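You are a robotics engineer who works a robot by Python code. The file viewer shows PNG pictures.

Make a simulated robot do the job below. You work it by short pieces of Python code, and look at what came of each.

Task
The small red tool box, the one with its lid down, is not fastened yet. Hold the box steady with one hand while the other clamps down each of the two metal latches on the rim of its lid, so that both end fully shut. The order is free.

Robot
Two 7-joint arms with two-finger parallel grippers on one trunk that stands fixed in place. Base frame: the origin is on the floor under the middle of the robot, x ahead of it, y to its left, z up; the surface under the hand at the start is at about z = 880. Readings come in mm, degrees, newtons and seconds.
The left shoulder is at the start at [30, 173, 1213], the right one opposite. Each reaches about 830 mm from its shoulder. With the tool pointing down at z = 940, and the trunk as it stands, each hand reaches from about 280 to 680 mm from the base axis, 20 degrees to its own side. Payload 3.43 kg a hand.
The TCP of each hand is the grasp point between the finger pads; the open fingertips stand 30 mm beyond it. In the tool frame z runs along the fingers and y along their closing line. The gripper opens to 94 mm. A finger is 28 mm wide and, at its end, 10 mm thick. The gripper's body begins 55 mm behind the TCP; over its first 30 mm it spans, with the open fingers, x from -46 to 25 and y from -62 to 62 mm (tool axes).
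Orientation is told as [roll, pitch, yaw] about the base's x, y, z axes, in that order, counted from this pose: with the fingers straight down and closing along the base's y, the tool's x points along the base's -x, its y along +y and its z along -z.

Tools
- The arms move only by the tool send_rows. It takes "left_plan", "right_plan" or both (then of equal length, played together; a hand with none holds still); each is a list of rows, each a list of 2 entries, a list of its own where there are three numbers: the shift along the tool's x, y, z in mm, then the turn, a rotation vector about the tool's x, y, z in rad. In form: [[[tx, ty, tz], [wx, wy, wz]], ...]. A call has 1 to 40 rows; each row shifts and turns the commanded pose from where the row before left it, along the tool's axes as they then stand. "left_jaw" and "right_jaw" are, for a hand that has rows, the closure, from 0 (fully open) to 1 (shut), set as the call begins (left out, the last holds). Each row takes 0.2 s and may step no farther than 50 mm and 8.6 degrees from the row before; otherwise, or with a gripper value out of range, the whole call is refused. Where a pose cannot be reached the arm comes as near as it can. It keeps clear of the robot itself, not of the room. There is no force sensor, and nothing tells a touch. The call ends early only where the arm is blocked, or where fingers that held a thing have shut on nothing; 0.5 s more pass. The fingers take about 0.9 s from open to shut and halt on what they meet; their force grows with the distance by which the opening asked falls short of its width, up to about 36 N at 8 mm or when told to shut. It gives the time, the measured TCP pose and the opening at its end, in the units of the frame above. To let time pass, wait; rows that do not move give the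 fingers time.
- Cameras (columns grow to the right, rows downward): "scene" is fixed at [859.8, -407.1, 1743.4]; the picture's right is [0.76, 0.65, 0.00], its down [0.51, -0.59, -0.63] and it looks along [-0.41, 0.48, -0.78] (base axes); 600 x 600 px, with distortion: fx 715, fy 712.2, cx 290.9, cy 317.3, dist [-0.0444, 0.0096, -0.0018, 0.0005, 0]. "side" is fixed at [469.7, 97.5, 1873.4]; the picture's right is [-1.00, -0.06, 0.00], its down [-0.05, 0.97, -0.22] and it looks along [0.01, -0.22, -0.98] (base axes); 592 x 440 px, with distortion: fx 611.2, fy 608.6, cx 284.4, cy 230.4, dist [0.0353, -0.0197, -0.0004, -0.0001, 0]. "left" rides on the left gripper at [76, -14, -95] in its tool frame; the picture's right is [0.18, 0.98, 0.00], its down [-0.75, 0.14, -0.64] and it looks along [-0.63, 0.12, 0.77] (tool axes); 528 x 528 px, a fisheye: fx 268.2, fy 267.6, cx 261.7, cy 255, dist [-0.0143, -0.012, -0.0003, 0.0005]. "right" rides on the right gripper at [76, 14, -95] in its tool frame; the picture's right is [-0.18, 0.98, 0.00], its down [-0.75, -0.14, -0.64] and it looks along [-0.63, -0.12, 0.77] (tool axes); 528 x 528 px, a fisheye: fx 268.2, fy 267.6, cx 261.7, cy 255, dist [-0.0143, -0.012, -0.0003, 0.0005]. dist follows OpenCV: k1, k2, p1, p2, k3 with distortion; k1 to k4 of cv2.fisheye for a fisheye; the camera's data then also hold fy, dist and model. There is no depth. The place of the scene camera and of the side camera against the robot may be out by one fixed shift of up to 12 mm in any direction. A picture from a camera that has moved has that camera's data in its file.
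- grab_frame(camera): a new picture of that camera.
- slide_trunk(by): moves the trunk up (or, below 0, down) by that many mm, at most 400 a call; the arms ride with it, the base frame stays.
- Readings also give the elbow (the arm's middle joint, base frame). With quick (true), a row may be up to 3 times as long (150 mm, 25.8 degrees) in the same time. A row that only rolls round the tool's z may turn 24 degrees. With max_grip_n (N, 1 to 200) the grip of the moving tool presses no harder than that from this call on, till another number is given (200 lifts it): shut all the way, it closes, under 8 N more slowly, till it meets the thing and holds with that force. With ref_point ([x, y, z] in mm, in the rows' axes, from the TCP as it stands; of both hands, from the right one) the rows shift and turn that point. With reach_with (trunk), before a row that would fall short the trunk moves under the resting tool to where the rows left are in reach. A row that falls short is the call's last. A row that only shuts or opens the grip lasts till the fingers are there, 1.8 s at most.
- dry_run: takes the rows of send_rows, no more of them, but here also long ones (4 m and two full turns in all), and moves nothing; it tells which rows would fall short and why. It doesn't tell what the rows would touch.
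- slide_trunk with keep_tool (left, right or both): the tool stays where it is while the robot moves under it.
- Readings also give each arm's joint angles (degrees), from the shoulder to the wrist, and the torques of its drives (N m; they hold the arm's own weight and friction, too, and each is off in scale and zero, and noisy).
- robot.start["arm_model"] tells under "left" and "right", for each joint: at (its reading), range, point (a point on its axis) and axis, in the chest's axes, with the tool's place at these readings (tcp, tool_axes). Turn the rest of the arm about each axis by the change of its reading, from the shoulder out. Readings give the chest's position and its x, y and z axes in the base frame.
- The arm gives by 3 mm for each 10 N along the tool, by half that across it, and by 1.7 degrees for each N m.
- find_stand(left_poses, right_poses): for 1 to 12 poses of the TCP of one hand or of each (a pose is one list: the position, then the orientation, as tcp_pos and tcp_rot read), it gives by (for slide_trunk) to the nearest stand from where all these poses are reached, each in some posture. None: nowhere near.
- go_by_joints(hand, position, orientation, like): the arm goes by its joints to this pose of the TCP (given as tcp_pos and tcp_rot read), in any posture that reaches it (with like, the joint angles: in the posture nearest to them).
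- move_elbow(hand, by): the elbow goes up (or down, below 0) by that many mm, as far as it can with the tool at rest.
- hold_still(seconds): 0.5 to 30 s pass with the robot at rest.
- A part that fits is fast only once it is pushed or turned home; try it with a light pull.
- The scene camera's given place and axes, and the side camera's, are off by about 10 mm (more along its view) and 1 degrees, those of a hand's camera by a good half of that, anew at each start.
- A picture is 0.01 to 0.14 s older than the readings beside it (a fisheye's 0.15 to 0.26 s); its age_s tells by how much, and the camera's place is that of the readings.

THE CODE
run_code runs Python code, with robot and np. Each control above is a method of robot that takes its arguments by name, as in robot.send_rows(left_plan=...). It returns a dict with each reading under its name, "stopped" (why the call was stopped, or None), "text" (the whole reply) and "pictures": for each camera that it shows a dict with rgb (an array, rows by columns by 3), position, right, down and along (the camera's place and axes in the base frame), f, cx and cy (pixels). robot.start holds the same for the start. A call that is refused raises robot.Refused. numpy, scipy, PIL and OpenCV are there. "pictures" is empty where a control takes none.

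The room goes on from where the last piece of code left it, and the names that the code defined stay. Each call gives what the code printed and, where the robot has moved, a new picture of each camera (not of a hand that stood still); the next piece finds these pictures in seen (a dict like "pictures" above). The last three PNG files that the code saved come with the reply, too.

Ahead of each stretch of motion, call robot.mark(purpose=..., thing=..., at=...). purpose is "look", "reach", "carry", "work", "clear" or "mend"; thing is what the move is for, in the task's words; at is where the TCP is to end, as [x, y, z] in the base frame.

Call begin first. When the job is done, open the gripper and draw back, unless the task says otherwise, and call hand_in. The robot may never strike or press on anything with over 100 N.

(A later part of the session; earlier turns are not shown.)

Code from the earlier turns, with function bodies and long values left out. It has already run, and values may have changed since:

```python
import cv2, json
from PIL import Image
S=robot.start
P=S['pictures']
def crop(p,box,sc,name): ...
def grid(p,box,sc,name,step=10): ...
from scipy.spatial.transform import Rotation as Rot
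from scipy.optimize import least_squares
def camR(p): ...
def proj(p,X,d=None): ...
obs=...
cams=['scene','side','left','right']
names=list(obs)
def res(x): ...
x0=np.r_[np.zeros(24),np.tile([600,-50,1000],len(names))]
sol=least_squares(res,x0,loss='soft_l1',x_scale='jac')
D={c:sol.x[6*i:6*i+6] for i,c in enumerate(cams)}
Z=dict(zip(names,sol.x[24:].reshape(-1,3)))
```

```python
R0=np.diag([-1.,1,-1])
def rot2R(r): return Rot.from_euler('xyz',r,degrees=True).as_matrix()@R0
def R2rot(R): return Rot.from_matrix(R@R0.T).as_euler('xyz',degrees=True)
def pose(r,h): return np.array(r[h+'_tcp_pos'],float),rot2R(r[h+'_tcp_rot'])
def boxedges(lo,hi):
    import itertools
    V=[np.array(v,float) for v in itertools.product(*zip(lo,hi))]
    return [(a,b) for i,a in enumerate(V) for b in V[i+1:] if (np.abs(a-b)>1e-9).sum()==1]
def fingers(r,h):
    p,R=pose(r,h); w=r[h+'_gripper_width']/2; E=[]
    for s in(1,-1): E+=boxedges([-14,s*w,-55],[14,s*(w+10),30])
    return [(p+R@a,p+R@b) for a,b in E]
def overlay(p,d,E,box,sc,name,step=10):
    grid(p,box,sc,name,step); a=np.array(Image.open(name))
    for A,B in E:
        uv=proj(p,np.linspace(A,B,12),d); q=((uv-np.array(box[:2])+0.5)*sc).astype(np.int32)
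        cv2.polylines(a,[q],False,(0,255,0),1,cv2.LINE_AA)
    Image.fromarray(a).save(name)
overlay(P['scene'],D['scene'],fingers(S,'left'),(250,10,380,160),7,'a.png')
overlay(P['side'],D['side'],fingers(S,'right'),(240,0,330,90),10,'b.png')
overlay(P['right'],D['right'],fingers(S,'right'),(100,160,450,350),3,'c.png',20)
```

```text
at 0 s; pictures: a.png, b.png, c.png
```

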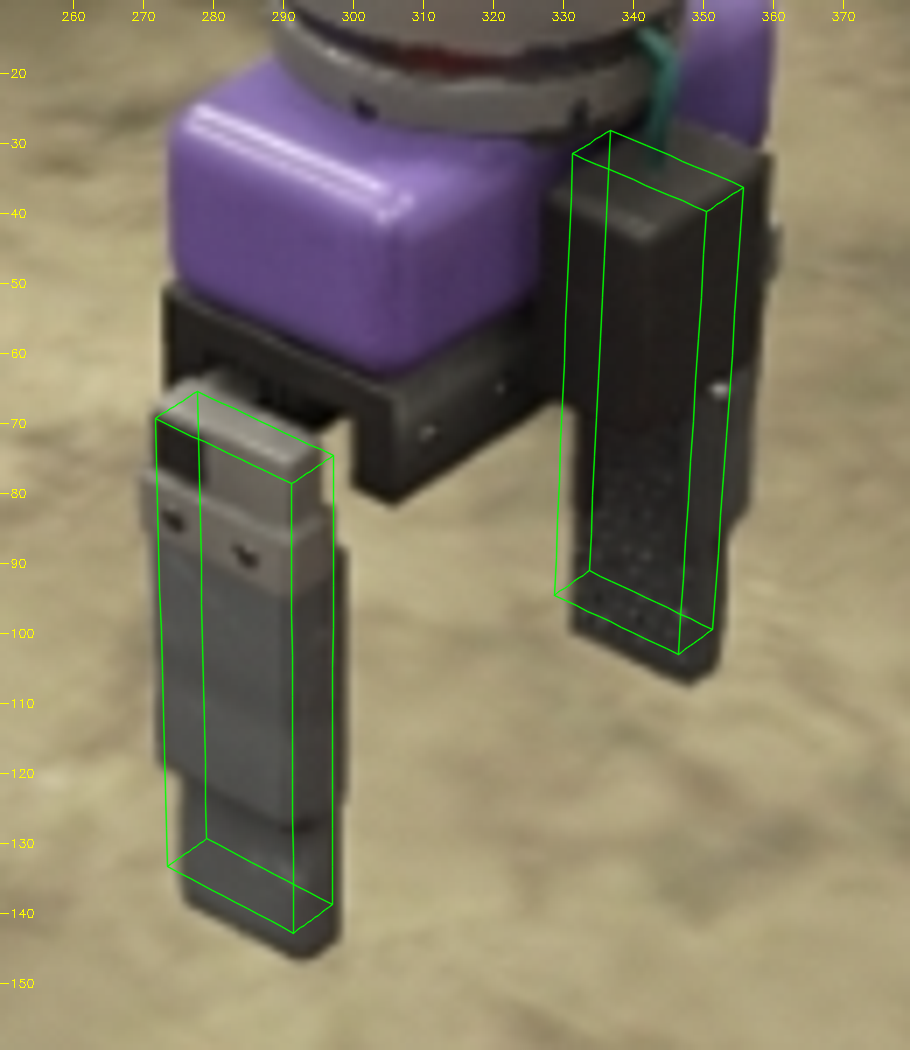

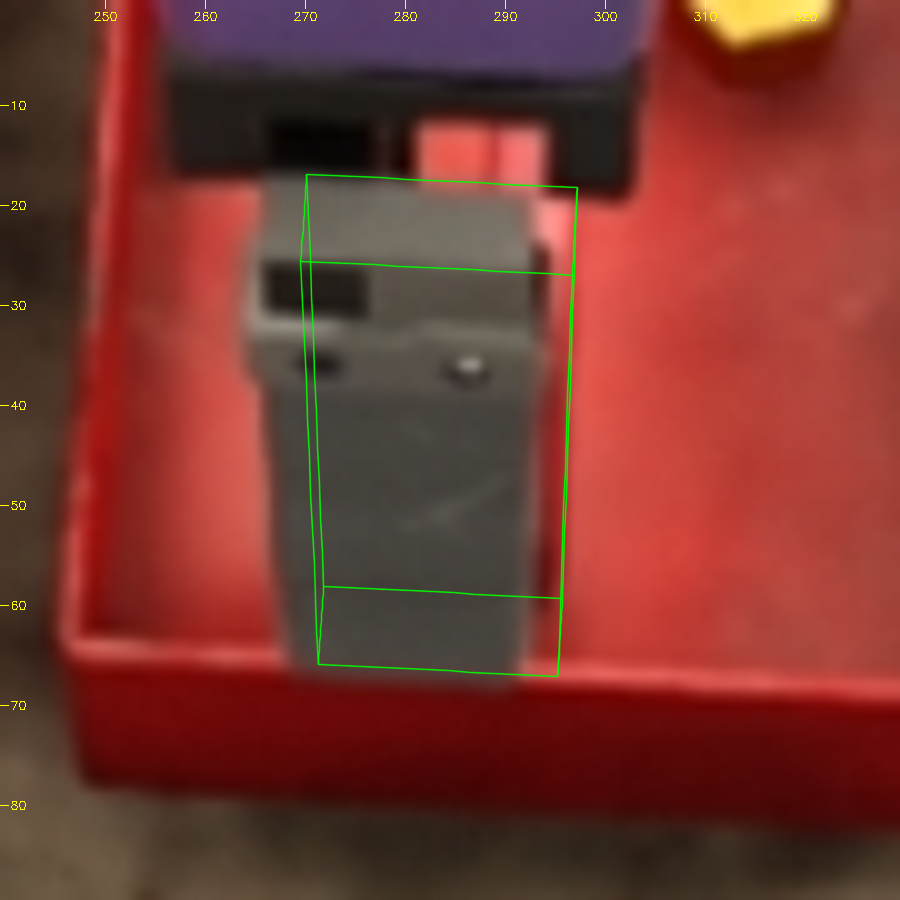

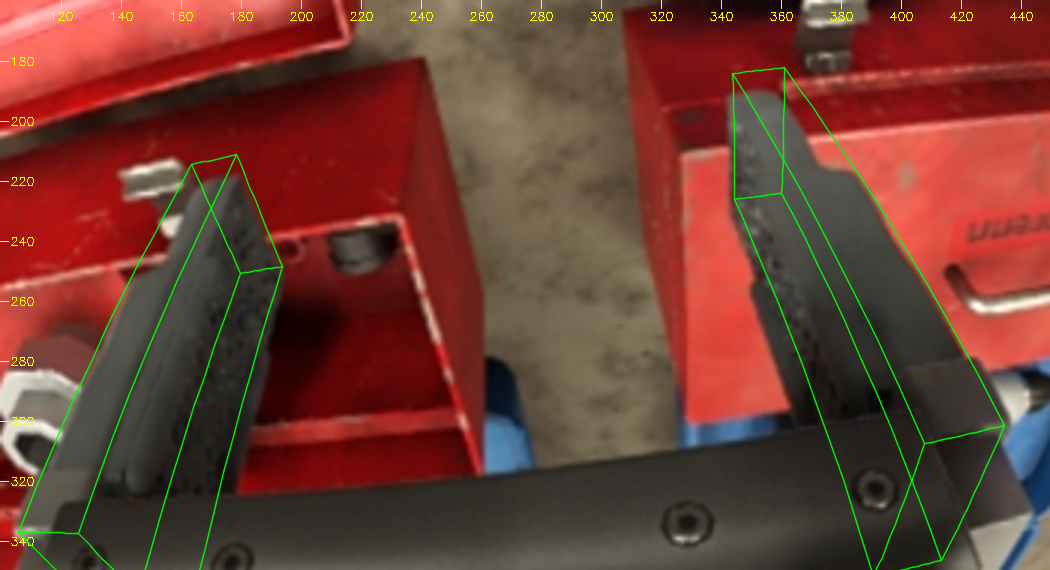

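```python
def Rz(d): return Rot.from_euler('z',d,degrees=True).as_matrix()
def Ry(d): return Rot.from_euler('y',d,degrees=True).as_matrix()
def RL(t): return Ry(-t)@Rz(-90)@R0
def RR(t,yaw=0): return Rz(yaw)@Ry(-t)@R0
def rows_from(poses):
    out=[]
    for (p0,A),(p1,B) in zip(poses[:-1],poses[1:]):
        out.append([(A.T@(p1-p0)).tolist(),Rot.from_matrix(A.T@B).as_rotvec().tolist()])
    return out
for t in(20,25,30,35):
    R=RL(t); g=np.array([688,-45,1074.])-15*R[:,2]
    r=robot.dry_run(left_plan=rows_from([pose(S,'left'),(g-70*R[:,2],R),(g,R)]))
    print(t,g,R2rot(R),r['text'])
R=RR(50)
pl=[pose(S,'right')]+[(np.array(q,float),R) for q in[(490,-165,1000),(530,-165,990),(555,-165,1020),(490,-165,1000),(490,61,1000),(530,61,990),(555,61,1020)]]
print(robot.dry_run(right_plan=rows_from(pl)))
grid(P['right'],(150,200,220,290),10,'a.png');grid(P['right'],(325,175,395,265),10,'b.png')
overlay(P['left'],D['left'],fingers(S,'left'),(100,160,400,300),4,'c.png',10)
```

```text
20 [ 682.9  -45.  1088.1] [ 20.   0. -90.] every row is in reach
25 [ 681.7  -45.  1087.6] [ 25.   0. -90.] every row is in reach
30 [ 680.5  -45.  1087. ] [ 30.   0. -90.] every row is in reach
35 [ 679.4  -45.  1086.3] [ 35.   0. -90.] every row is in reach
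{'stopped': None, 'text': 'every row is in reach', 'every row is in reach': '', 'pictures': {}}
at 0 s; pictures: scene, side, a.png, b.png, c.png
```

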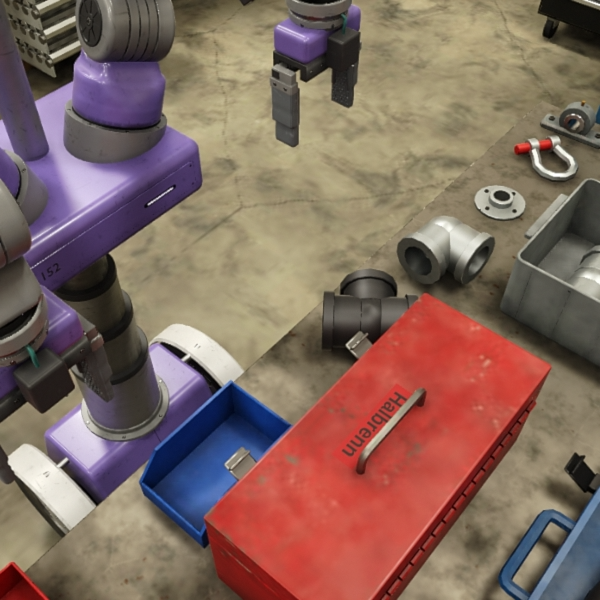

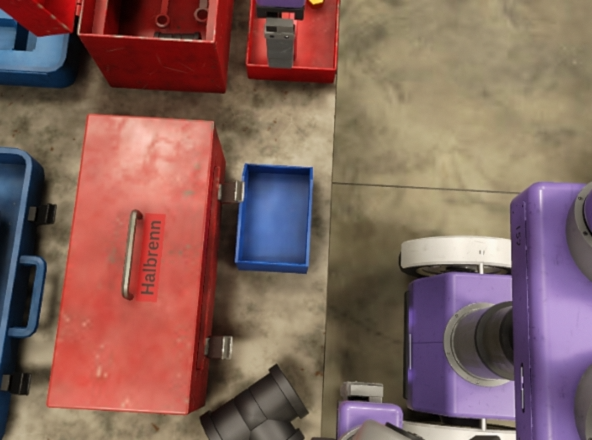

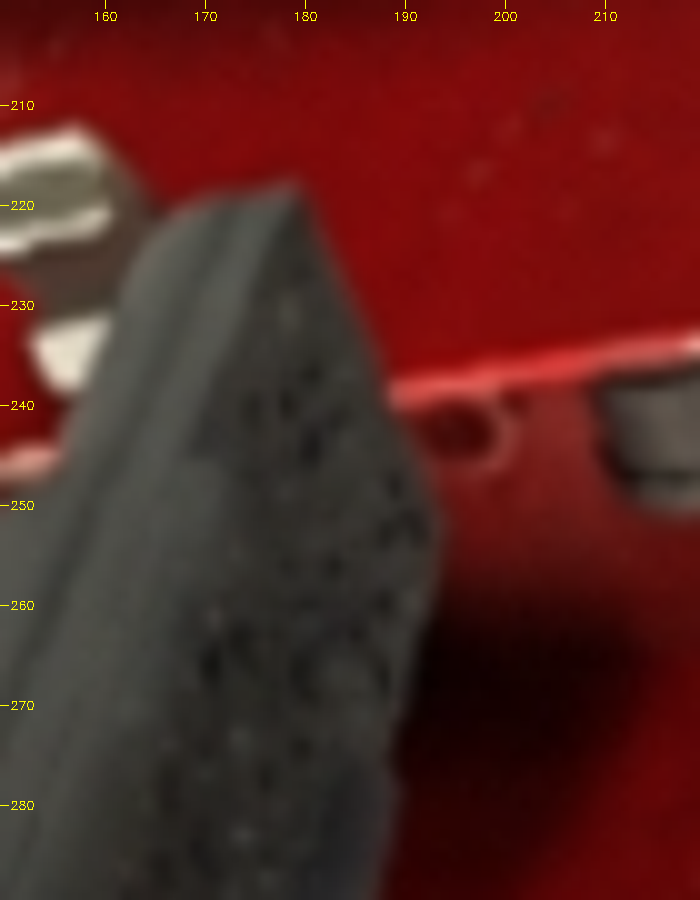

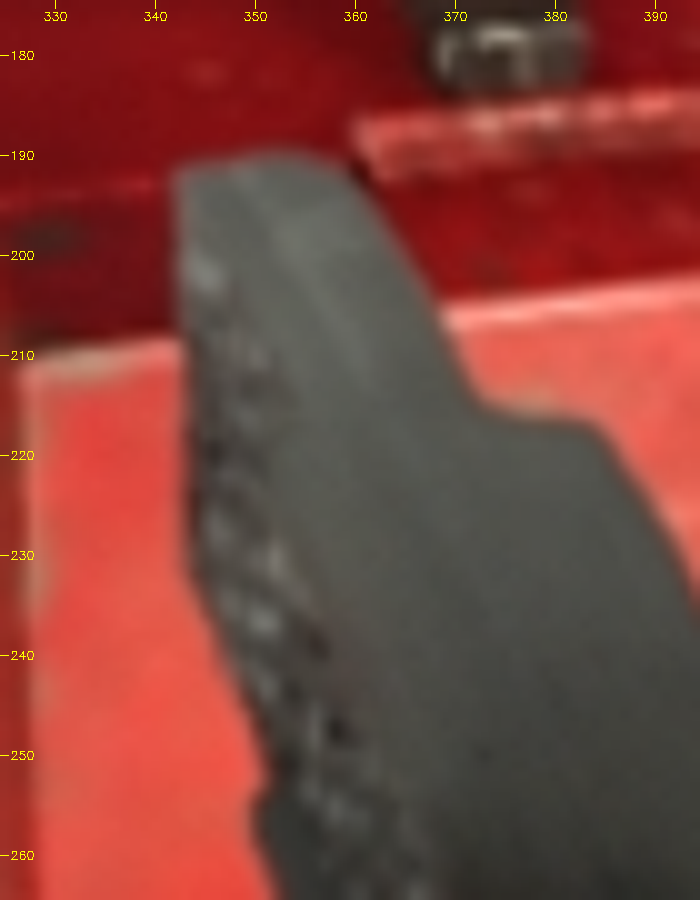

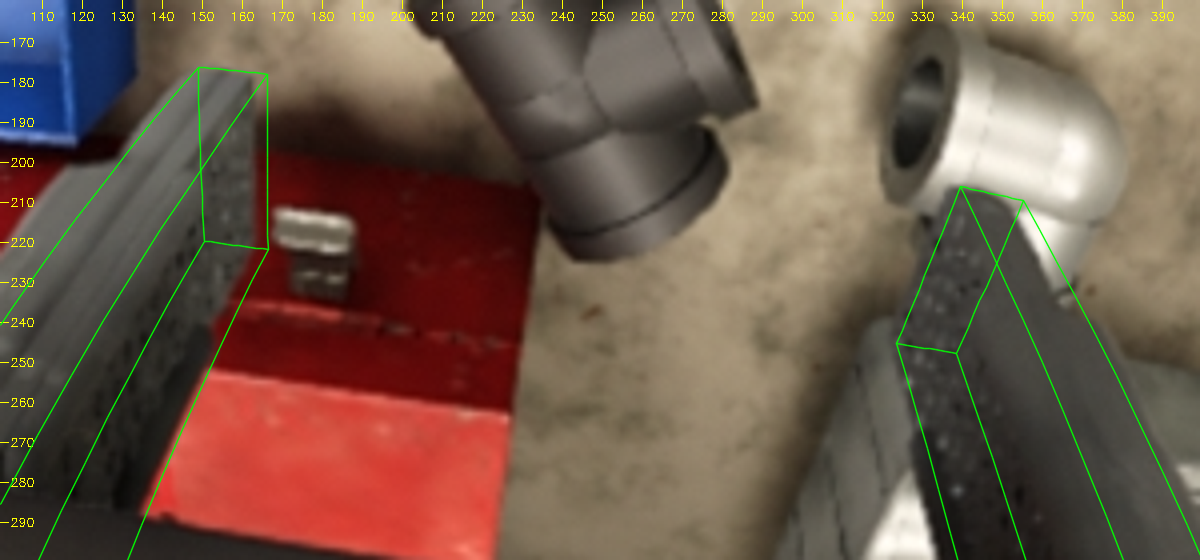

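```python
# views: name -> (camera name, picture)
V={c:(c,P[c]) for c in cams}
pL,AL=pose(S,'left'); pR,AR=pose(S,'right')
hw=13.3
known=[('scene',pL+AL@[0,-57,30],(284.3,142.8),1.0),('scene',pL+AL@[0,47,30],(339.5,103.5),1.0),
('side',pR+AR@[0,57,30],(280,67.5),1.0),
('right',pR+AR@[hw,47,30],(342,191.5),1),('right',pR+AR@[-hw,47,30],(343,231),1),('right',pR+AR@[hw,-47,30],(179.3,217.5),1),('right',pR+AR@[-hw,-47,30],(194.2,253),1),
('left',pL+AL@[hw,-47,30],(162.7,179),1),('left',pL+AL@[-hw,-47,30],(163.3,220.5),1),('left',pL+AL@[hw,47,30],(337.5,206.5),1),('left',pL+AL@[-hw,47,30],(322.5,244),1.5)]
obs['barR']={'side':(134,219),'scene':(366,447),'right':(429,262)}
obs['barL']={'side':(125.3,289),'scene':(416.5,394.5),'right':(473,253.5)}
names=list(obs)
def res(x):
    D={c:x[6*i:6*i+6] for i,c in enumerate(cams)}; X=x[24:].reshape(-1,3); r=[]
    for n,Xi in zip(names,X):
        for v,uv in obs[n].items(): r+=list((proj(V[v][1],Xi,D[V[v][0]])[0]-uv)/(2 if n.startswith('bar') else 0.6))
    for v,Xi,uv,s in known: r+=list((proj(V[v][1],Xi,D[V[v][0]])[0]-uv)/s)
    for c in cams:
        s=1 if c in('scene','side') else 0.45
        r+=list(D[c][:3]/(9*s))+list(D[c][3:]/(np.radians(0.7)*s))
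    Z=dict(zip(names,X))
    r+=[(Z[k][2]-Z['NR'][2])/0.5 for k in('NL','FL','FR','spot')]+[(Z['BNR'][2]-Z['BNL'][2])/1]
    r+=list((Z['NR']-Z['BNR'])[:2])+list((Z['NL']-Z['BNL'])[:2])
    return np.array(r)
def solve():
    global D,Z,names
    names=list(obs)
    x0=np.r_[np.concatenate([D[c] for c in cams]),np.concatenate([Z.get(n,[600,-50,1000]) for n in names])]
    sol=least_squares(res,x0,loss='soft_l1',x_scale='jac')
    D={c:sol.x[6*i:6*i+6] for i,c in enumerate(cams)}; Z=dict(zip(names,sol.x[24:].reshape(-1,3)))
    for c in cams: print(c,D[c][:3],np.degrees(D[c][3:]))
    for n in names: print(n,Z[n],{v:(proj(V[v][1],Z[n],D[V[v][0]])[0]-uv).round(1).tolist() for v,uv in obs[n].items()})
    print([(v,(proj(V[v][1],Xi,D[V[v][0]])[0]-uv).round(1).tolist()) for v,Xi,uv,s in known])
solve()
def onplane(v,uv,ax,val):
    c,p=V[v]; idx=[i for i in range(3) if i!=ax]
    def mk(q):
        X=np.zeros(3);X[ax]=val;X[idx]=q;return X
    s=least_squares(lambda q:proj(p,mk(q),D[c])[0]-uv,np.array([600.,-50,1000])[idx]); return mk(s.x)
yR=Z['rTipC'][1]
print('width',onplane('side',(243,181),2,Z['rTipC'][2]),onplane('side',(242,201.3),2,Z['rTipC'][2]))
print('plate root',onplane('right',(364,174),1,yR-15),onplane('left',(76,212),1,yR+15),onplane('right',(476.5,170),1,Z['lTipC'][1]-15))
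```

```text
scene [-7.3  7.4  1.5] [ 0.2  0.3 -0.2]
side [-1.5 -5.5 19. ] [-0.1  0.   0. ]
left [7.8 3.3 2.4] [-0.4  0.1 -0.1]
right [-1.7 -3.6 -7.2] [ 0.  -0.1 -0. ]
NR [ 592.  -250.7 1047. ] {'side': [-0.1, 0.6], 'scene': [-0.2, -0.4], 'right': [-0.2, 0.4], 'left': [-0.1, 0.4]}
NL [ 592.1  147.5 1047. ] {'side': [-0.2, -0.3], 'scene': [-0.8, 0.2], 'right': [-0.1, 0.1], 'left': [0.4, 0.5]}
FL [ 770.9  147.9 1047. ] {'side': [-0.3, 0.2], 'scene': [-0.3, -0.0], 'right': [-0.4, -0.2]}
FR [ 769.9 -252.2 1046.8] {'side': [0.3, -0.1], 'right': [0.2, 0.9]}
hR [ 681.8 -106.5 1048.3] {'side': [0.0, 0.3], 'scene': [-0.1, -0.1], 'right': [-0.3, 0.3]}
hL [ 681.8    4.5 1048.7] {'side': [0.2, 0.3], 'scene': [-0.1, 0.1], 'right': [-0.1, 0.5]}
BNR [ 592.2 -250.   874.1] {'side': [-0.3, -0.7], 'right': [-0.0, -0.8]}
BNL [592.7 146.1 874.1] {'side': [0.2, 0.1], 'left': [0.8, -0.1], 'right': [0.1, 0.1]}
binFLtop [555.2 -66.3 951.7] {'side': [0.1, 0.1], 'left': [-0.0, -0.0], 'right': [-0.1, 0.2]}
binNLtop [445.8 -67.5 949. ] {'side': [-0.0, 0.2], 'left': [-0.2, -0.1], 'scene': [0.0, 0.0]}
rTipC [ 547.1 -164.1  999.9] {'side': [-0.0, -0.0], 'scene': [0.3, -0.0], 'right': [-0.1, -0.2], 'left': [-0.4, -0.0]}
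rHookC [ 557.6 -164.  1003.8] {'side': [-0.0, -0.4], 'scene': [0.1, 0.1], 'right': [0.4, -0.1], 'left': [0.1, -0.2]}
lTipC [547.6  61.  999.6] {'side': [0.1, -0.1], 'scene': [0.4, 0.2], 'right': [0.5, -0.2], 'left': [-0.2, -0.2]}
lHookC [ 557.8   61.6 1003.5] {'side': [0.1, -0.1], 'scene': [0.4, -0.1], 'right': [0.0, -0.1], 'left': [-0.1, -0.1]}
rBrC [ 581.4 -163.8  991.3] {'side': [0.2, 0.2], 'right': [-0.1, 0.1], 'left': [-0.1, 0.1]}
lBrC [582.   61.1 990.4] {'side': [-0.2, 0.1], 'right': [0.1, -0.1], 'left': [-0.2, -0.2]}
ledgeR [ 583.2 -195.3 1012.3] {'side': [-0.2, 0.2], 'right': [0.0, 0.1], 'left': [-0.3, -0.5]}
ledgeL [ 582.4   92.2 1013.5] {'side': [0.0, -0.3], 'right': [0.0, -0.2], 'left': [0.4, 0.3]}
spot [ 617.5 -143.5 1047.3] {'side': [0.3, 0.2], 'scene': [0.1, 0.5], 'right': [-0.0, -0.2], 'left': [0.4, -0.0]}
barR [ 679.   -95.6 1079.7] {'side': [0.1, -0.9], 'scene': [0.3, 0.7], 'right': [2.3, -0.7]}
barL [ 680.9   -4.2 1075.9] {'side': [0.0, -1.3], 'scene': [1.1, -0.5], 'right': [0.0, -1.4]}
[('scene', [0.1, -1.0]), ('scene', [-0.3, -1.0]), ('side', [-0.1, -0.7]), ('right', [0.0, 0.0]), ('right', [-0.3, -0.7]), ('right', [0.3, 0.6]), ('right', [-0.1, -0.6]), ('left', [0.5, 0.0]), ('left', [0.4, 0.4]), ('left', [-0.9, -0.2]), ('left', [-0.5, 0.2])]
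width [ 547.8 -179.4  999.9] [ 547.  -148.4  999.9]
plate root [ 577.2 -179.1  982.5] [ 579.2 -149.1  983.9] [579.8  46.  984.1]
at 0 s; pictures: none, as the robot has not moved
```

```python
AM=S['arm_model']; chest=np.array(S['chest position'])
def fk(h,q,ch=None):
    ch=chest if ch is None else ch
    m=AM[h]; R=np.eye(3); t=np.zeros(3); pts=[]
    for i in range(7):
        p=np.array(m['point'][i]); a=np.array(m['axis'][i]); pts.append(R@p+t+ch)
        Q=Rot.from_rotvec(a/np.linalg.norm(a)*np.radians(q[i]-m['at'][i])).as_matrix()
        t=t+R@(p-Q@p); R=R@Q
    return R@m['tcp']+t+ch,R@np.array(m['tool_axes']).T,np.array(pts)
def ik(h,q0,p,R):
    def f(q):
        a,A,_=fk(h,q); return np.r_[a-p,200*Rot.from_matrix(A@R.T).as_rotvec(),0.02*(q-q0)]
    rg=np.array(AM[h]['range']); s=least_squares(f,q0,bounds=(rg[:,0],rg[:,1])); return s.x,np.linalg.norm(s.fun[:6])
def interp(a,b,n):
    w=Rot.from_matrix(a[1].T@b[1]).as_rotvec()
    return [(a[0]+(b[0]-a[0])*s,a[1]@Rot.from_rotvec(w*s).as_matrix()) for s in np.arange(1,n+1)/n]
def sim(h,q,pl):
    for a,b in zip(pl[:-1],pl[1:]):
        for p,R in interp(a,b,8): q,e=ik(h,q,p,R)
        pts=fk(h,q)[2]; print(h,b[0],q,round(e,1),'elbow',pts[3],'wrist',pts[5])
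    return q
def chain(h,q):
    a,A,pts=fk(h,q); k=[pts[1],pts[3],pts[5],a-60*A[:,2]]
    return np.concatenate([np.linspace(u,v,20) for u,v in zip(k[:-1],k[1:])])
for t in(25,30):
    R=RL(t); g=np.array([681.5,-48,1078.])-17*R[:,2]
    ql=sim('left',np.array(AM['left']['at']),[pose(S,'left'),(g,R)])
    for tr in (45,55):
        R=RR(tr)
        qr=sim('right',np.array(AM['right']['at']),[pose(S,'right')]+[(np.array(q,float),R) for q in[(490,-165,1000),(548,-165,1022),(490,61,1000),(548,61,1022)]])
        d=np.linalg.norm(chain('left',ql)[:,None]-chain('right',qr)[None],axis=2); print(t,tr,d.min(),np.unravel_index(d.argmin(),d.shape))
```

```text
left [ 674.3  -48.  1093.4] [-17.3  71.8  14.8  42.  -49.3  57.7 -50.4] 0.0 elbow [ 328.9   99.5 1312.6] wrist [ 587.7  -48.  1279.2]
right [ 490. -165. 1000.] [-36.9  53.2 -45.3 130.8 -11.5 -37.8  22.9] 0.0 elbow [ 262.6  -98.3 1425.2] wrist [ 345.1 -164.9 1145. ]
right [ 548. -165. 1022.] [-34.   51.3 -43.5 118.9 -15.5 -26.1  24.8] 0.0 elbow [ 264.8 -114.4 1427.9] wrist [ 403.  -164.9 1167. ]
right [ 490.   61. 1000.] [-70.1  72.4 -45.4 113.6  17.7 -13.3  32.3] 0.0 elbow [ 160.4   70.9 1380.7] wrist [ 345.    61.1 1145. ]
right [ 548.   61. 1022.] [-63.5  71.5 -46.8 102.5  14.4  -5.9  29.7] 0.0 elbow [ 192.3   51.6 1379.8] wrist [ 403.    61.1 1167. ]
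25 45 55.50471100503352 (np.int64(17), np.int64(28))
right [ 490. -165. 1000.] [  39.    53.8   37.2  134.  -164.    62.7  122.7] 0.1 elbow [ 257.6 -379.5 1316.5] wrist [ 322.1 -164.9 1117.6]
right [ 548. -165. 1022.] [  35.2   52.1   38.2  123.  -156.7   53.1  118. ] 0.0 elbow [ 263.9 -364.3 1330.7] wrist [ 380.1 -165.  1139.6]
right [ 490.   61. 1000.] [   4.5   74.5   41.5  116.4 -143.5   82.7  122.6] 0.0 elbow [ 347.8 -196.1 1269.3] wrist [ 322.1   61.  1117.6]
right [ 548.   61. 1022.] [   5.    72.5   42.8  106.4 -140.5   73.9  114.5] 0.0 elbow [ 345.4 -201.6 1279.6] wrist [ 380.1   61.  1139.6]
25 55 144.98306155541007 (np.int64(27), np.int64(34))
left [ 673.   -48.  1092.7] [-17.3  67.5  12.9  52.5 -54.9  49.5 -42.1] 0.0 elbow [ 323.8  110.1 1333.1] wrist [ 570.5  -48.  1270.3]
right [ 490. -165. 1000.] [-36.9  53.2 -45.3 130.8 -11.5 -37.8  22.9] 0.0 elbow [ 262.6  -98.3 1425.2] wrist [ 345.1 -164.9 1145. ]
right [ 548. -165. 1022.] [-34.   51.3 -43.5 118.9 -15.5 -26.1  24.8] 0.0 elbow [ 264.8 -114.4 1427.9] wrist [ 403.  -164.9 1167. ]
right [ 490.   61. 1000.] [-70.1  72.4 -45.4 113.6  17.7 -13.3  32.3] 0.0 elbow [ 160.4   70.9 1380.7] wrist [ 345.    61.1 1145. ]
right [ 548.   61. 1022.] [-63.5  71.5 -46.8 102.5  14.4  -5.9  29.7] 0.0 elbow [ 192.3   51.6 1379.8] wrist [ 403.    61.1 1167. ]
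30 45 66.62111563390735 (np.int64(16), np.int64(27))
right [ 490. -165. 1000.] [  39.    53.8   37.2  134.  -164.    62.7  122.7] 0.1 elbow [ 257.6 -379.5 1316.5] wrist [ 322.1 -164.9 1117.6]
right [ 548. -165. 1022.] [  35.2   52.1   38.2  123.  -156.7   53.1  118. ] 0.0 elbow [ 263.9 -364.3 1330.7] wrist [ 380.1 -165.  1139.6]
right [ 490.   61. 1000.] [   4.5   74.5   41.5  116.4 -143.5   82.7  122.6] 0.0 elbow [ 347.8 -196.1 1269.3] wrist [ 322.1   61.  1117.6]
right [ 548.   61. 1022.] [   5.    72.5   42.8  106.4 -140.5   73.9  114.5] 0.0 elbow [ 345.4 -201.6 1279.6] wrist [ 380.1   61.  1139.6]
30 55 150.56716049662649 (np.int64(29), np.int64(33))
at 0 s; pictures: none, as the robot has not moved
```

```python
def Rx(d): return Rot.from_euler('x',d,degrees=True).as_matrix()
RLg=Ry(-22)@Rx(-25)@Rz(-90)@R0
print(RLg)
bar=np.array([681.5,-45,1078.]); gL=bar-18*RLg[:,2]; preL=gL-55*RLg[:,2]
ql=sim('left',np.array(AM['left']['at']),[pose(S,'left'),(preL,RLg),(gL,RLg)])
Ct=np.array([-13.3,0,30])
def tcpC(C,R): return (np.array(C,float)-R@Ct,R)
R=RR(50)
pr=[pose(S,'right')]+[tcpC(c,R) for c in[(512,-164,995),(512,-164,995),(550,-164,988),(578,-164,1013),(520,-164,995),(520,61,990),(550,61,988),(578,61,1013),(480,0,1060)]]
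pl=[pose(S,'left'),(preL,RLg)]+[(gL,RLg)]*8
print(robot.dry_run(left_plan=rows_from(pl),right_plan=rows_from(pr))['text'])
for s in(1,-1):
    for x in(14,-14): print(gL+RLg@[x,s*27,30])
```

```text
[[ 0.2  0.9  0.3]
 [ 0.9  0.  -0.4]
 [-0.4  0.4 -0.8]]
left [ 656.7  -14.1 1139.3] [  0.9  59.3  30.3  58.6 -32.1  47.8 -69.5] 0.0 elbow [ 322.1  207.8 1347.6] wrist [ 587.1   72.5 1311.6]
left [ 675.4  -37.4 1093.1] [ -1.7  68.2  29.2  49.9 -33.1  47.  -71. ] 0.0 elbow [ 339.2  179.5 1307.8] wrist [ 605.8   49.2 1265.4]
every row is in reach
[ 712.8  -37.4 1072.5]
[ 708.4  -62.8 1083.5]
[ 662.8  -37.4 1052.3]
[ 658.3  -62.8 1063.3]
at 0 s; pictures: scene, side
```

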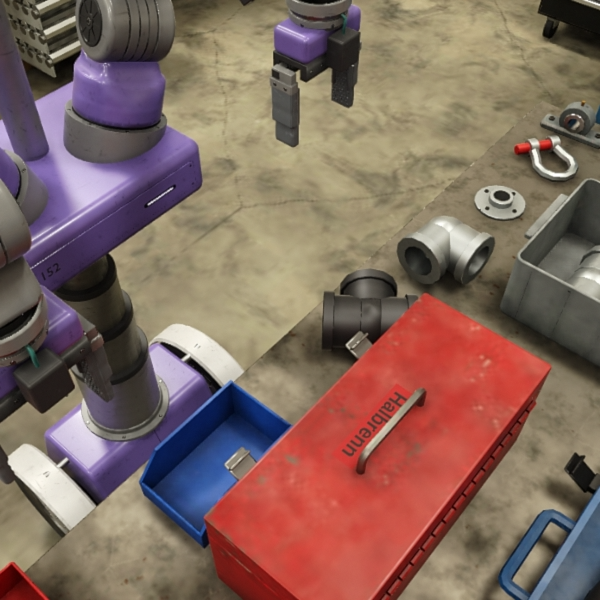

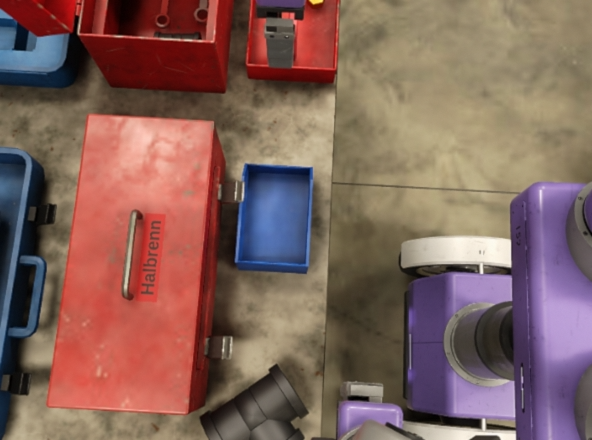

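```python
def ease(n):
    s=np.arange(1,n+1)/n; return 0.35*s+0.65*(3*s*s-2*s**3)
def path(a,b,n):
    w=Rot.from_matrix(a[1].T@b[1]).as_rotvec()
    return [a]+[(a[0]+(b[0]-a[0])*s,a[1]@Rot.from_rotvec(w*s).as_matrix()) for s in ease(n)]
RRp=RR(50)
cL=(preL,RLg); cR=tcpC((507,-164,1003),RRp)
robot.mark(purpose='reach',thing='handle of the small red tool box',at=preL.tolist())
r1=robot.send_rows(left_plan=rows_from(path(pose(S,'left'),cL,16)),right_plan=rows_from(path(pose(S,'right'),cR,16)),left_jaw=0.64,right_jaw=1)
print(r1['text']); print(cL[0],R2rot(cL[1]),cR[0],R2rot(cR[1]))
```

```text
clock: 3.8
left_tcp_pos: [656.8, -12.8, 1137.7]
left_tcp_rot: [23.9, -23.0, -100.1]
left_gripper_width: 33.6
left_joint angles: [0.7, 58.9, 29.5, 59.1, -31.2, 47.5, -70.1]
left_joint torques: [-6.31, -18.57, 4.98, -4.27, 0.23, -0.72, 0.04]
left_elbow: [324.3, 208.0, 1349.0]
right_tcp_pos: [474.7, -162.5, 1011.4]
right_tcp_rot: [0.0, -50.0, -0.2]
right_gripper_width: 0.0
right_joint angles: [-50.2, 65.6, -59.5, 136.6, -16.4, -50.1, 42.4]
right_joint torques: [-1.89, -10.18, -3.58, -1.83, 0.52, -0.48, 0.11]
right_elbow: [245.5, -13.5, 1394.6]
left joints allow a turn about the tool's z of: [110.0, -280.0]
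right joints allow a turn about the tool's z of: [300.0, -270.0]
trunk travel left (down, up): [-329.0, 81.0]
chest position: [-1.0, -0.4, 1213.5]
chest axes: [[1.0, 0.0, 0.0001], [0.0, 1.0, 0.0], [-0.0001, 0.0, 1.0]]
[ 656.7  -14.1 1139.3] [ 24.  -23.1 -99.9] [ 475.5 -164.  1012.1] [  0. -50.   0.]
at 4 s; pictures: scene, right, left, side
```

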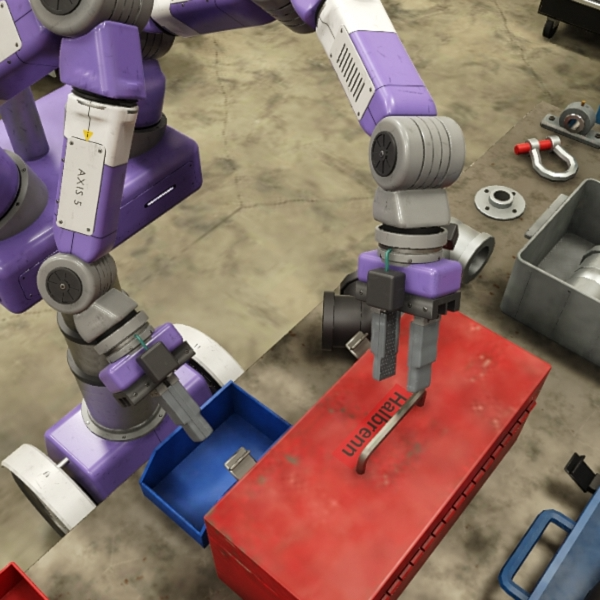

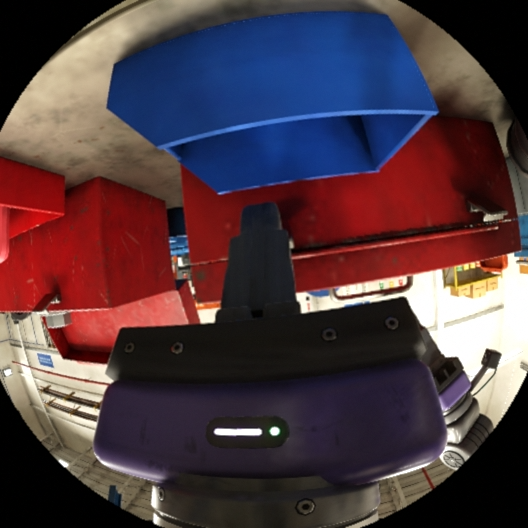

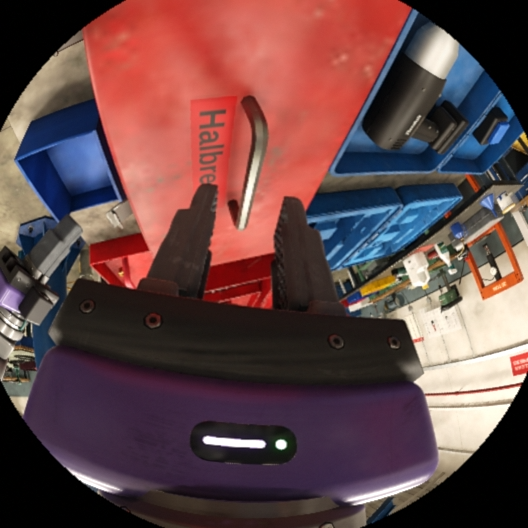

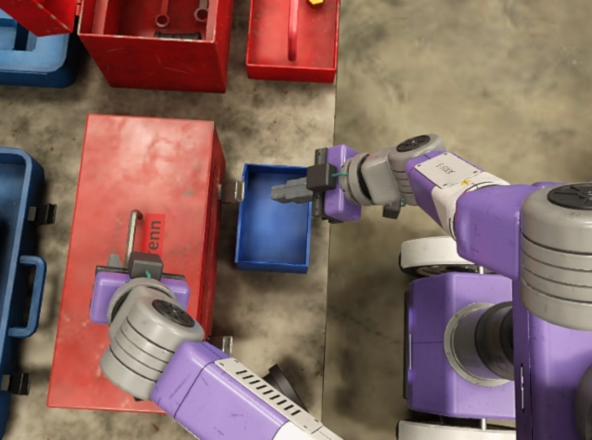

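```python
P1=dict(seen)
for c in cams: V[c+'1']=(c,P1[c])
def model():
    E=boxedges([Z['NR'][0],Z['NR'][1],Z['BNR'][2]],[Z['FL'][0],Z['FL'][1],Z['NR'][2]])
    E+=[(Z['ledgeR'],Z['ledgeL']),(Z['barR'],Z['barL']),(Z['hR'],Z['hL'])]
    for n in('rTipC','rHookC','rBrC','lTipC','lHookC','lBrC'): E.append((Z[n]-[0,15,0],Z[n]+[0,15,0]))
    return E
F=fingers(r1,'left')+fingers(r1,'right')
overlay(P1['left'],D['left'],model()+F,(10,80,330,300),4,'a.png',20)
overlay(P1['right'],D['right'],model()+F,(160,100,528,330),4,'b.png',20)
overlay(P1['scene'],D['scene'],model()+F,(150,330,450,490),5,'c.png',20)
```

```text
at 4 s; pictures: a.png, b.png, c.png
```

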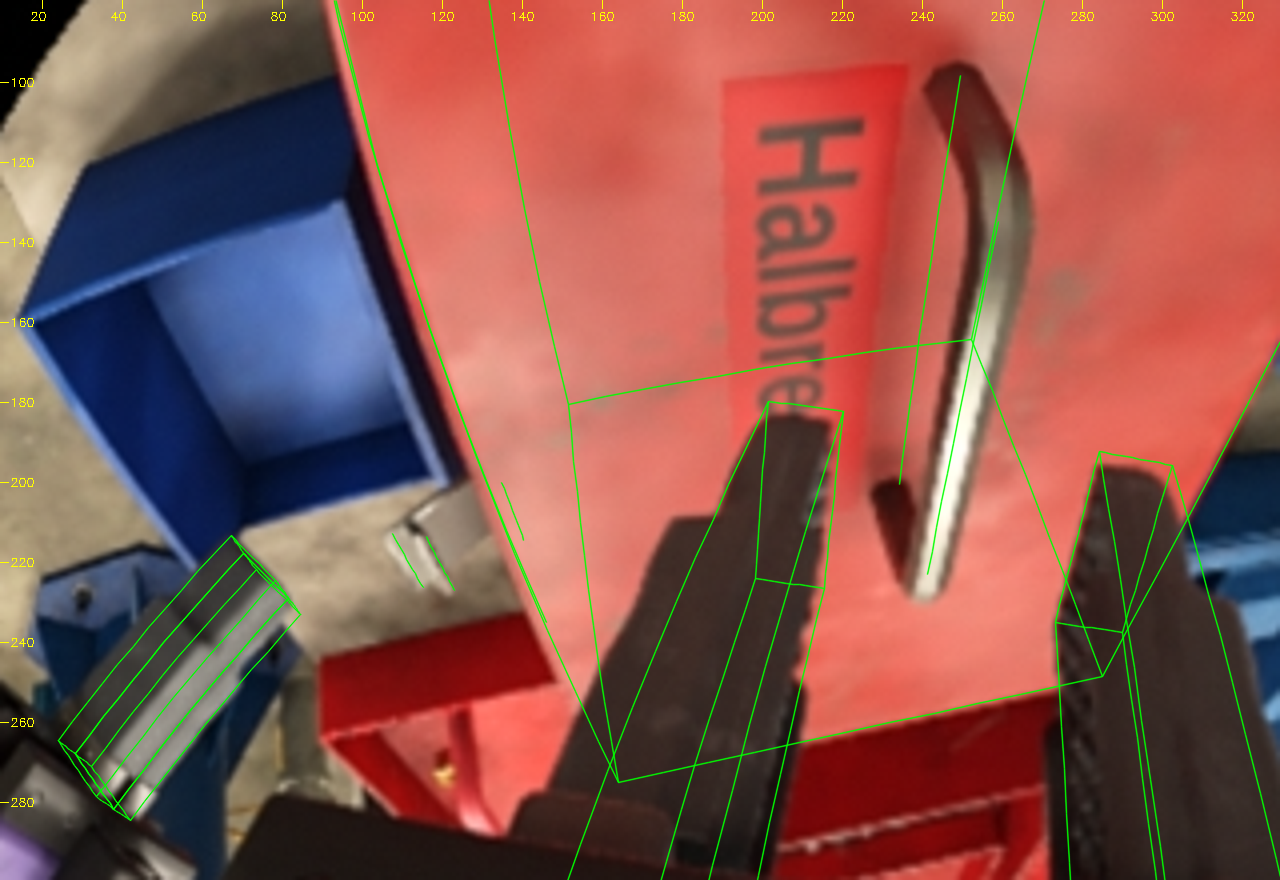

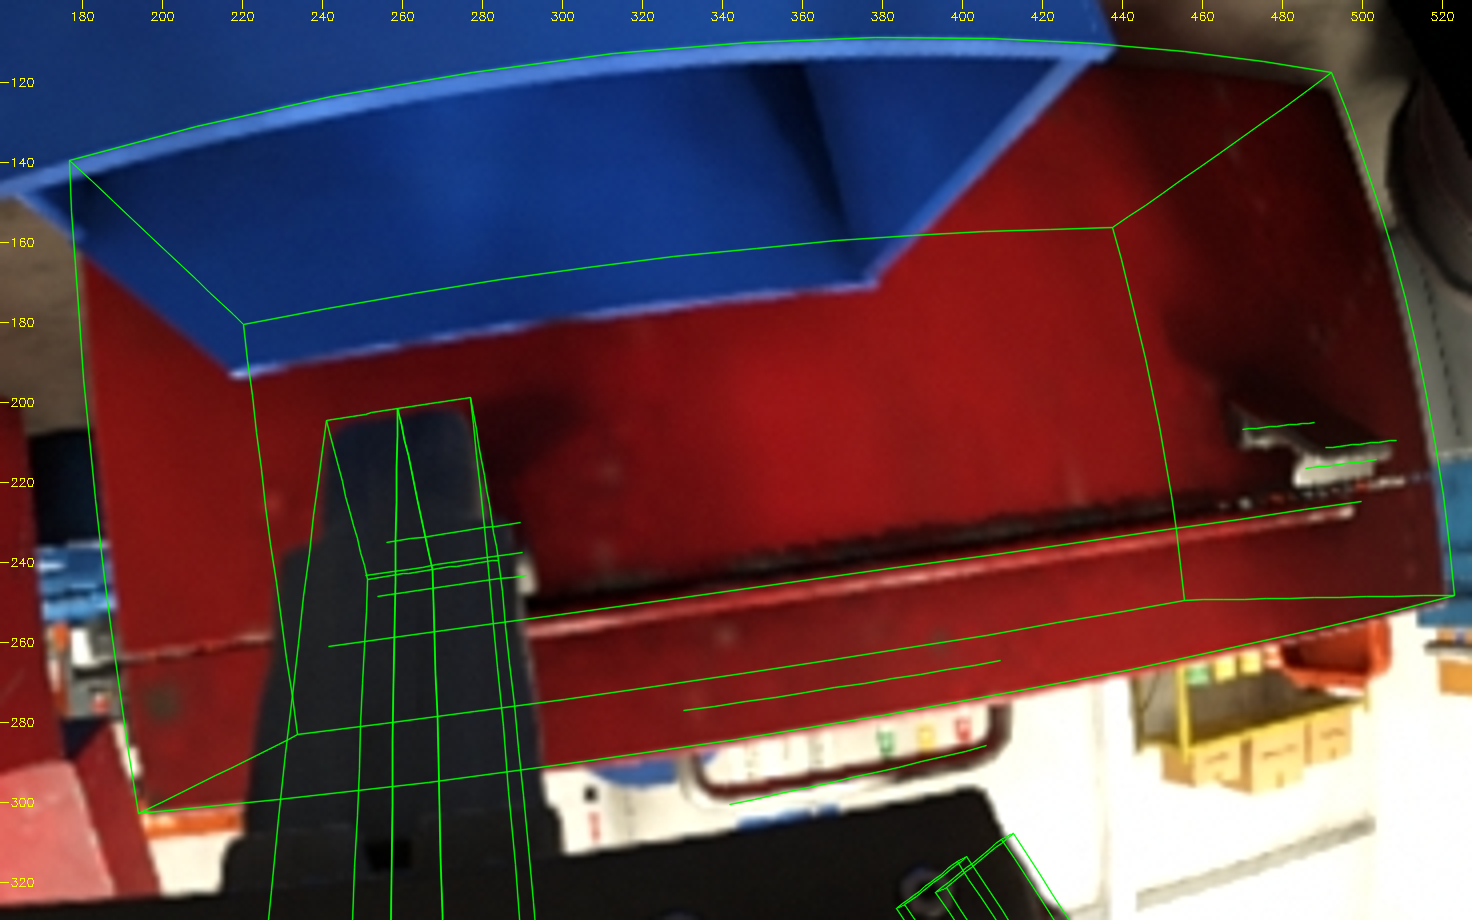

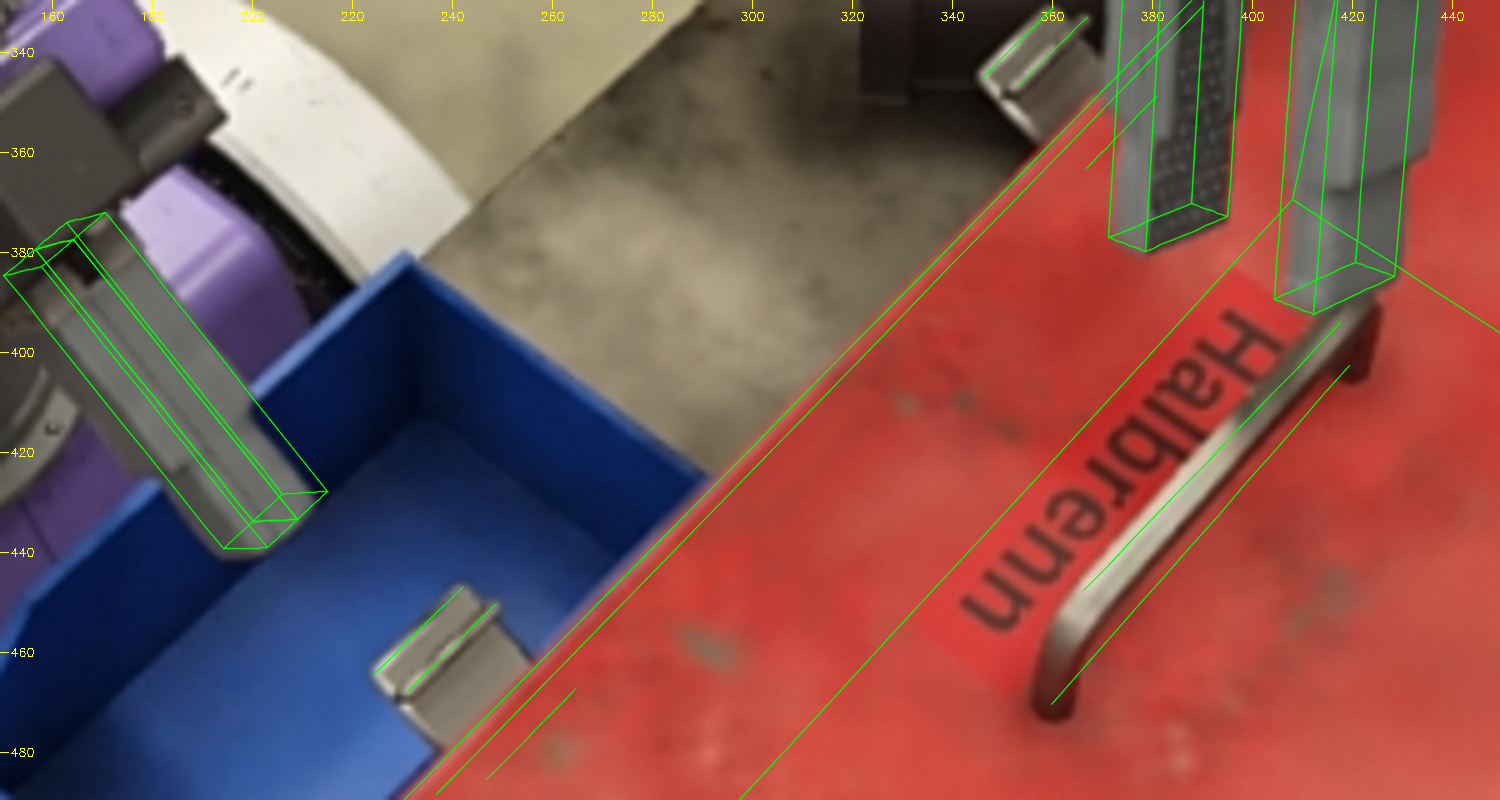

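```python
obs['NR']['right1']=(195.3,303.3); obs['NL']['right1']=(520.7,249.5); obs['BNL']['right1']=(491,121.5)
obs['ledgeL']['right1']=(497.7,226); obs['lTipC']['right1']=(499,213.3); obs['lHookC']['right1']=(493.5,218)
obs['binFLtop']['right1']=(379,171); obs['binNLtop']['right1']=(438.5,112.5)
obs['binNLtop']['left1']=(14.5,159); obs['hR']['left1']=(232,202.5); obs['hL']['left1']=(248.5,102)
obs['rTipC']['left1']=(110.7,220); obs['rHookC']['left1']=(118.7,220)
pL1,AL1=pose(r1,'left'); pR1,AR1=pose(r1,'right')
known+=[('scene1',pL1+AL1@[0,-16.8,30],(387.3,376.8),1),('left1',pL1+AL1@[hw,16.8,30],(283,195.3),1),('left1',pL1+AL1@[hw,-16.8,30],(217,185.3),1)]
solve()
overlay(P1['side'],D['side'],model()+F,(200,150,340,230),10,'a.png',10)
grid(P1['right'],(450,180,528,250),14,'b.png',10)
overlay(P1['left'],D['left'],model()+F,(40,180,160,270),10,'c.png',10)
```

```text
scene [-11.5  10.4   5.9] [-0.2  0.  -0.2]
side [-0.3 -5.5 20.3] [-0.1  0.1 -0.1]
left [8.6 2.5 1.8] [-0.1  0.1  0. ]
right [-1.7 -4.2 -9.7] [ 0.3 -0.3 -0. ]
NR [ 591.6 -249.4 1049.1] {'side': [-0.1, 0.4], 'scene': [-0.5, -0.1], 'right': [0.0, 0.4], 'left': [-0.2, 0.1], 'right1': [0.3, 0.6]}
NL [ 591.8  147.7 1049.1] {'side': [-0.2, -0.1], 'scene': [-0.7, 0.5], 'right': [-0.7, 0.2], 'left': [0.1, 0.6], 'right1': [0.6, 0.1]}
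FL [ 769.7  147.8 1049.3] {'side': [-0.1, 0.2], 'scene': [-0.1, 0.1], 'right': [-1.1, -0.7]}
FR [ 769.  -250.9 1049. ] {'side': [0.1, -0.2], 'right': [0.2, 0.2]}
hR [ 680.4 -105.9 1051. ] {'side': [0.4, 0.1], 'scene': [-0.2, -0.4], 'right': [-0.6, -0.1], 'left1': [1.2, -0.1]}
hL [ 680.6    4.3 1052.2] {'side': [0.3, -0.3], 'scene': [-0.3, -0.3], 'right': [-0.5, 0.6], 'left1': [0.2, -0.3]}
BNR [ 591.7 -248.8  878.9] {'side': [-0.3, -1.4], 'right': [0.1, -0.7]}
BNL [592.4 145.9 879. ] {'side': [0.2, -0.0], 'left': [0.5, 0.1], 'right': [0.2, 0.4], 'right1': [0.3, -0.4]}
binFLtop [555.  -65.2 954.4] {'side': [0.1, 0.2], 'left': [-0.1, -0.2], 'right': [0.0, 0.4], 'right1': [-0.1, -0.0]}
binNLtop [447.1 -65.6 954.5] {'side': [-0.6, 0.3], 'left': [-0.8, 0.9], 'scene': [0.3, -0.9], 'right1': [0.0, -0.6], 'left1': [0.0, 1.8]}
rTipC [ 546.9 -162.6 1001.9] {'side': [0.0, 0.2], 'scene': [0.2, 0.1], 'right': [0.2, -0.2], 'left': [-0.3, -0.3], 'left1': [0.3, 0.1]}
rHookC [ 557.3 -162.4 1005.4] {'side': [0.1, -0.0], 'scene': [0.1, 0.4], 'right': [0.6, -0.2], 'left': [0.4, -0.7], 'left1': [0.3, 0.5]}
lTipC [ 547.3   61.6 1002.4] {'side': [0.2, 0.1], 'scene': [0.3, 0.1], 'right': [0.4, 0.1], 'left': [-0.3, -0.1], 'right1': [-0.1, -0.1]}
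lHookC [ 557.7   62.1 1006.1] {'side': [0.1, -0.1], 'scene': [0.3, -0.0], 'right': [-0.2, 0.2], 'left': [-0.3, -0.1], 'right1': [0.3, -0.1]}
rBrC [ 581.2 -162.6  993.6] {'side': [0.1, 0.1], 'right': [-0.1, 0.2], 'left': [-0.1, -0.1]}
lBrC [581.5  61.7 993.3] {'side': [-0.1, 0.3], 'right': [-0.0, 0.1], 'left': [-0.4, -0.2]}
ledgeR [ 583.  -194.  1014.4] {'side': [-0.3, 0.1], 'right': [0.1, 0.1], 'left': [-0.3, -0.8]}
ledgeL [ 582.5   92.5 1015.2] {'side': [-0.1, -0.3], 'right': [-0.7, -0.1], 'left': [0.2, 0.1], 'right1': [0.5, 0.1]}
spot [ 617.  -142.4 1049.5] {'side': [0.2, 0.1], 'scene': [0.3, 0.4], 'right': [-0.1, -0.3], 'left': [0.3, -0.3]}
barR [ 678.1  -95.1 1082.1] {'side': [0.1, -1.3], 'scene': [0.5, 0.5], 'right': [1.8, -0.9]}
barL [ 680.    -3.9 1078.4] {'side': [0.1, -1.5], 'scene': [1.4, -0.8], 'right': [-0.5, -1.6]}
[('scene', [-0.0, -0.5]), ('scene', [-0.4, -0.3]), ('side', [-0.3, -1.5]), ('right', [-1.9, 0.8]), ('right', [-2.1, -0.6]), ('right', [0.8, 0.9]), ('right', [0.1, -0.9]), ('left', [-0.2, 0.5]), ('left', [-0.2, 0.6]), ('left', [-2.0, 0.3]), ('left', [-1.6, 0.5]), ('scene1', [0.2, 0.8]), ('left1', [-0.1, -1.2]), ('left1', [2.4, -1.3])]
at 4 s; pictures: a.png, b.png, c.png
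```

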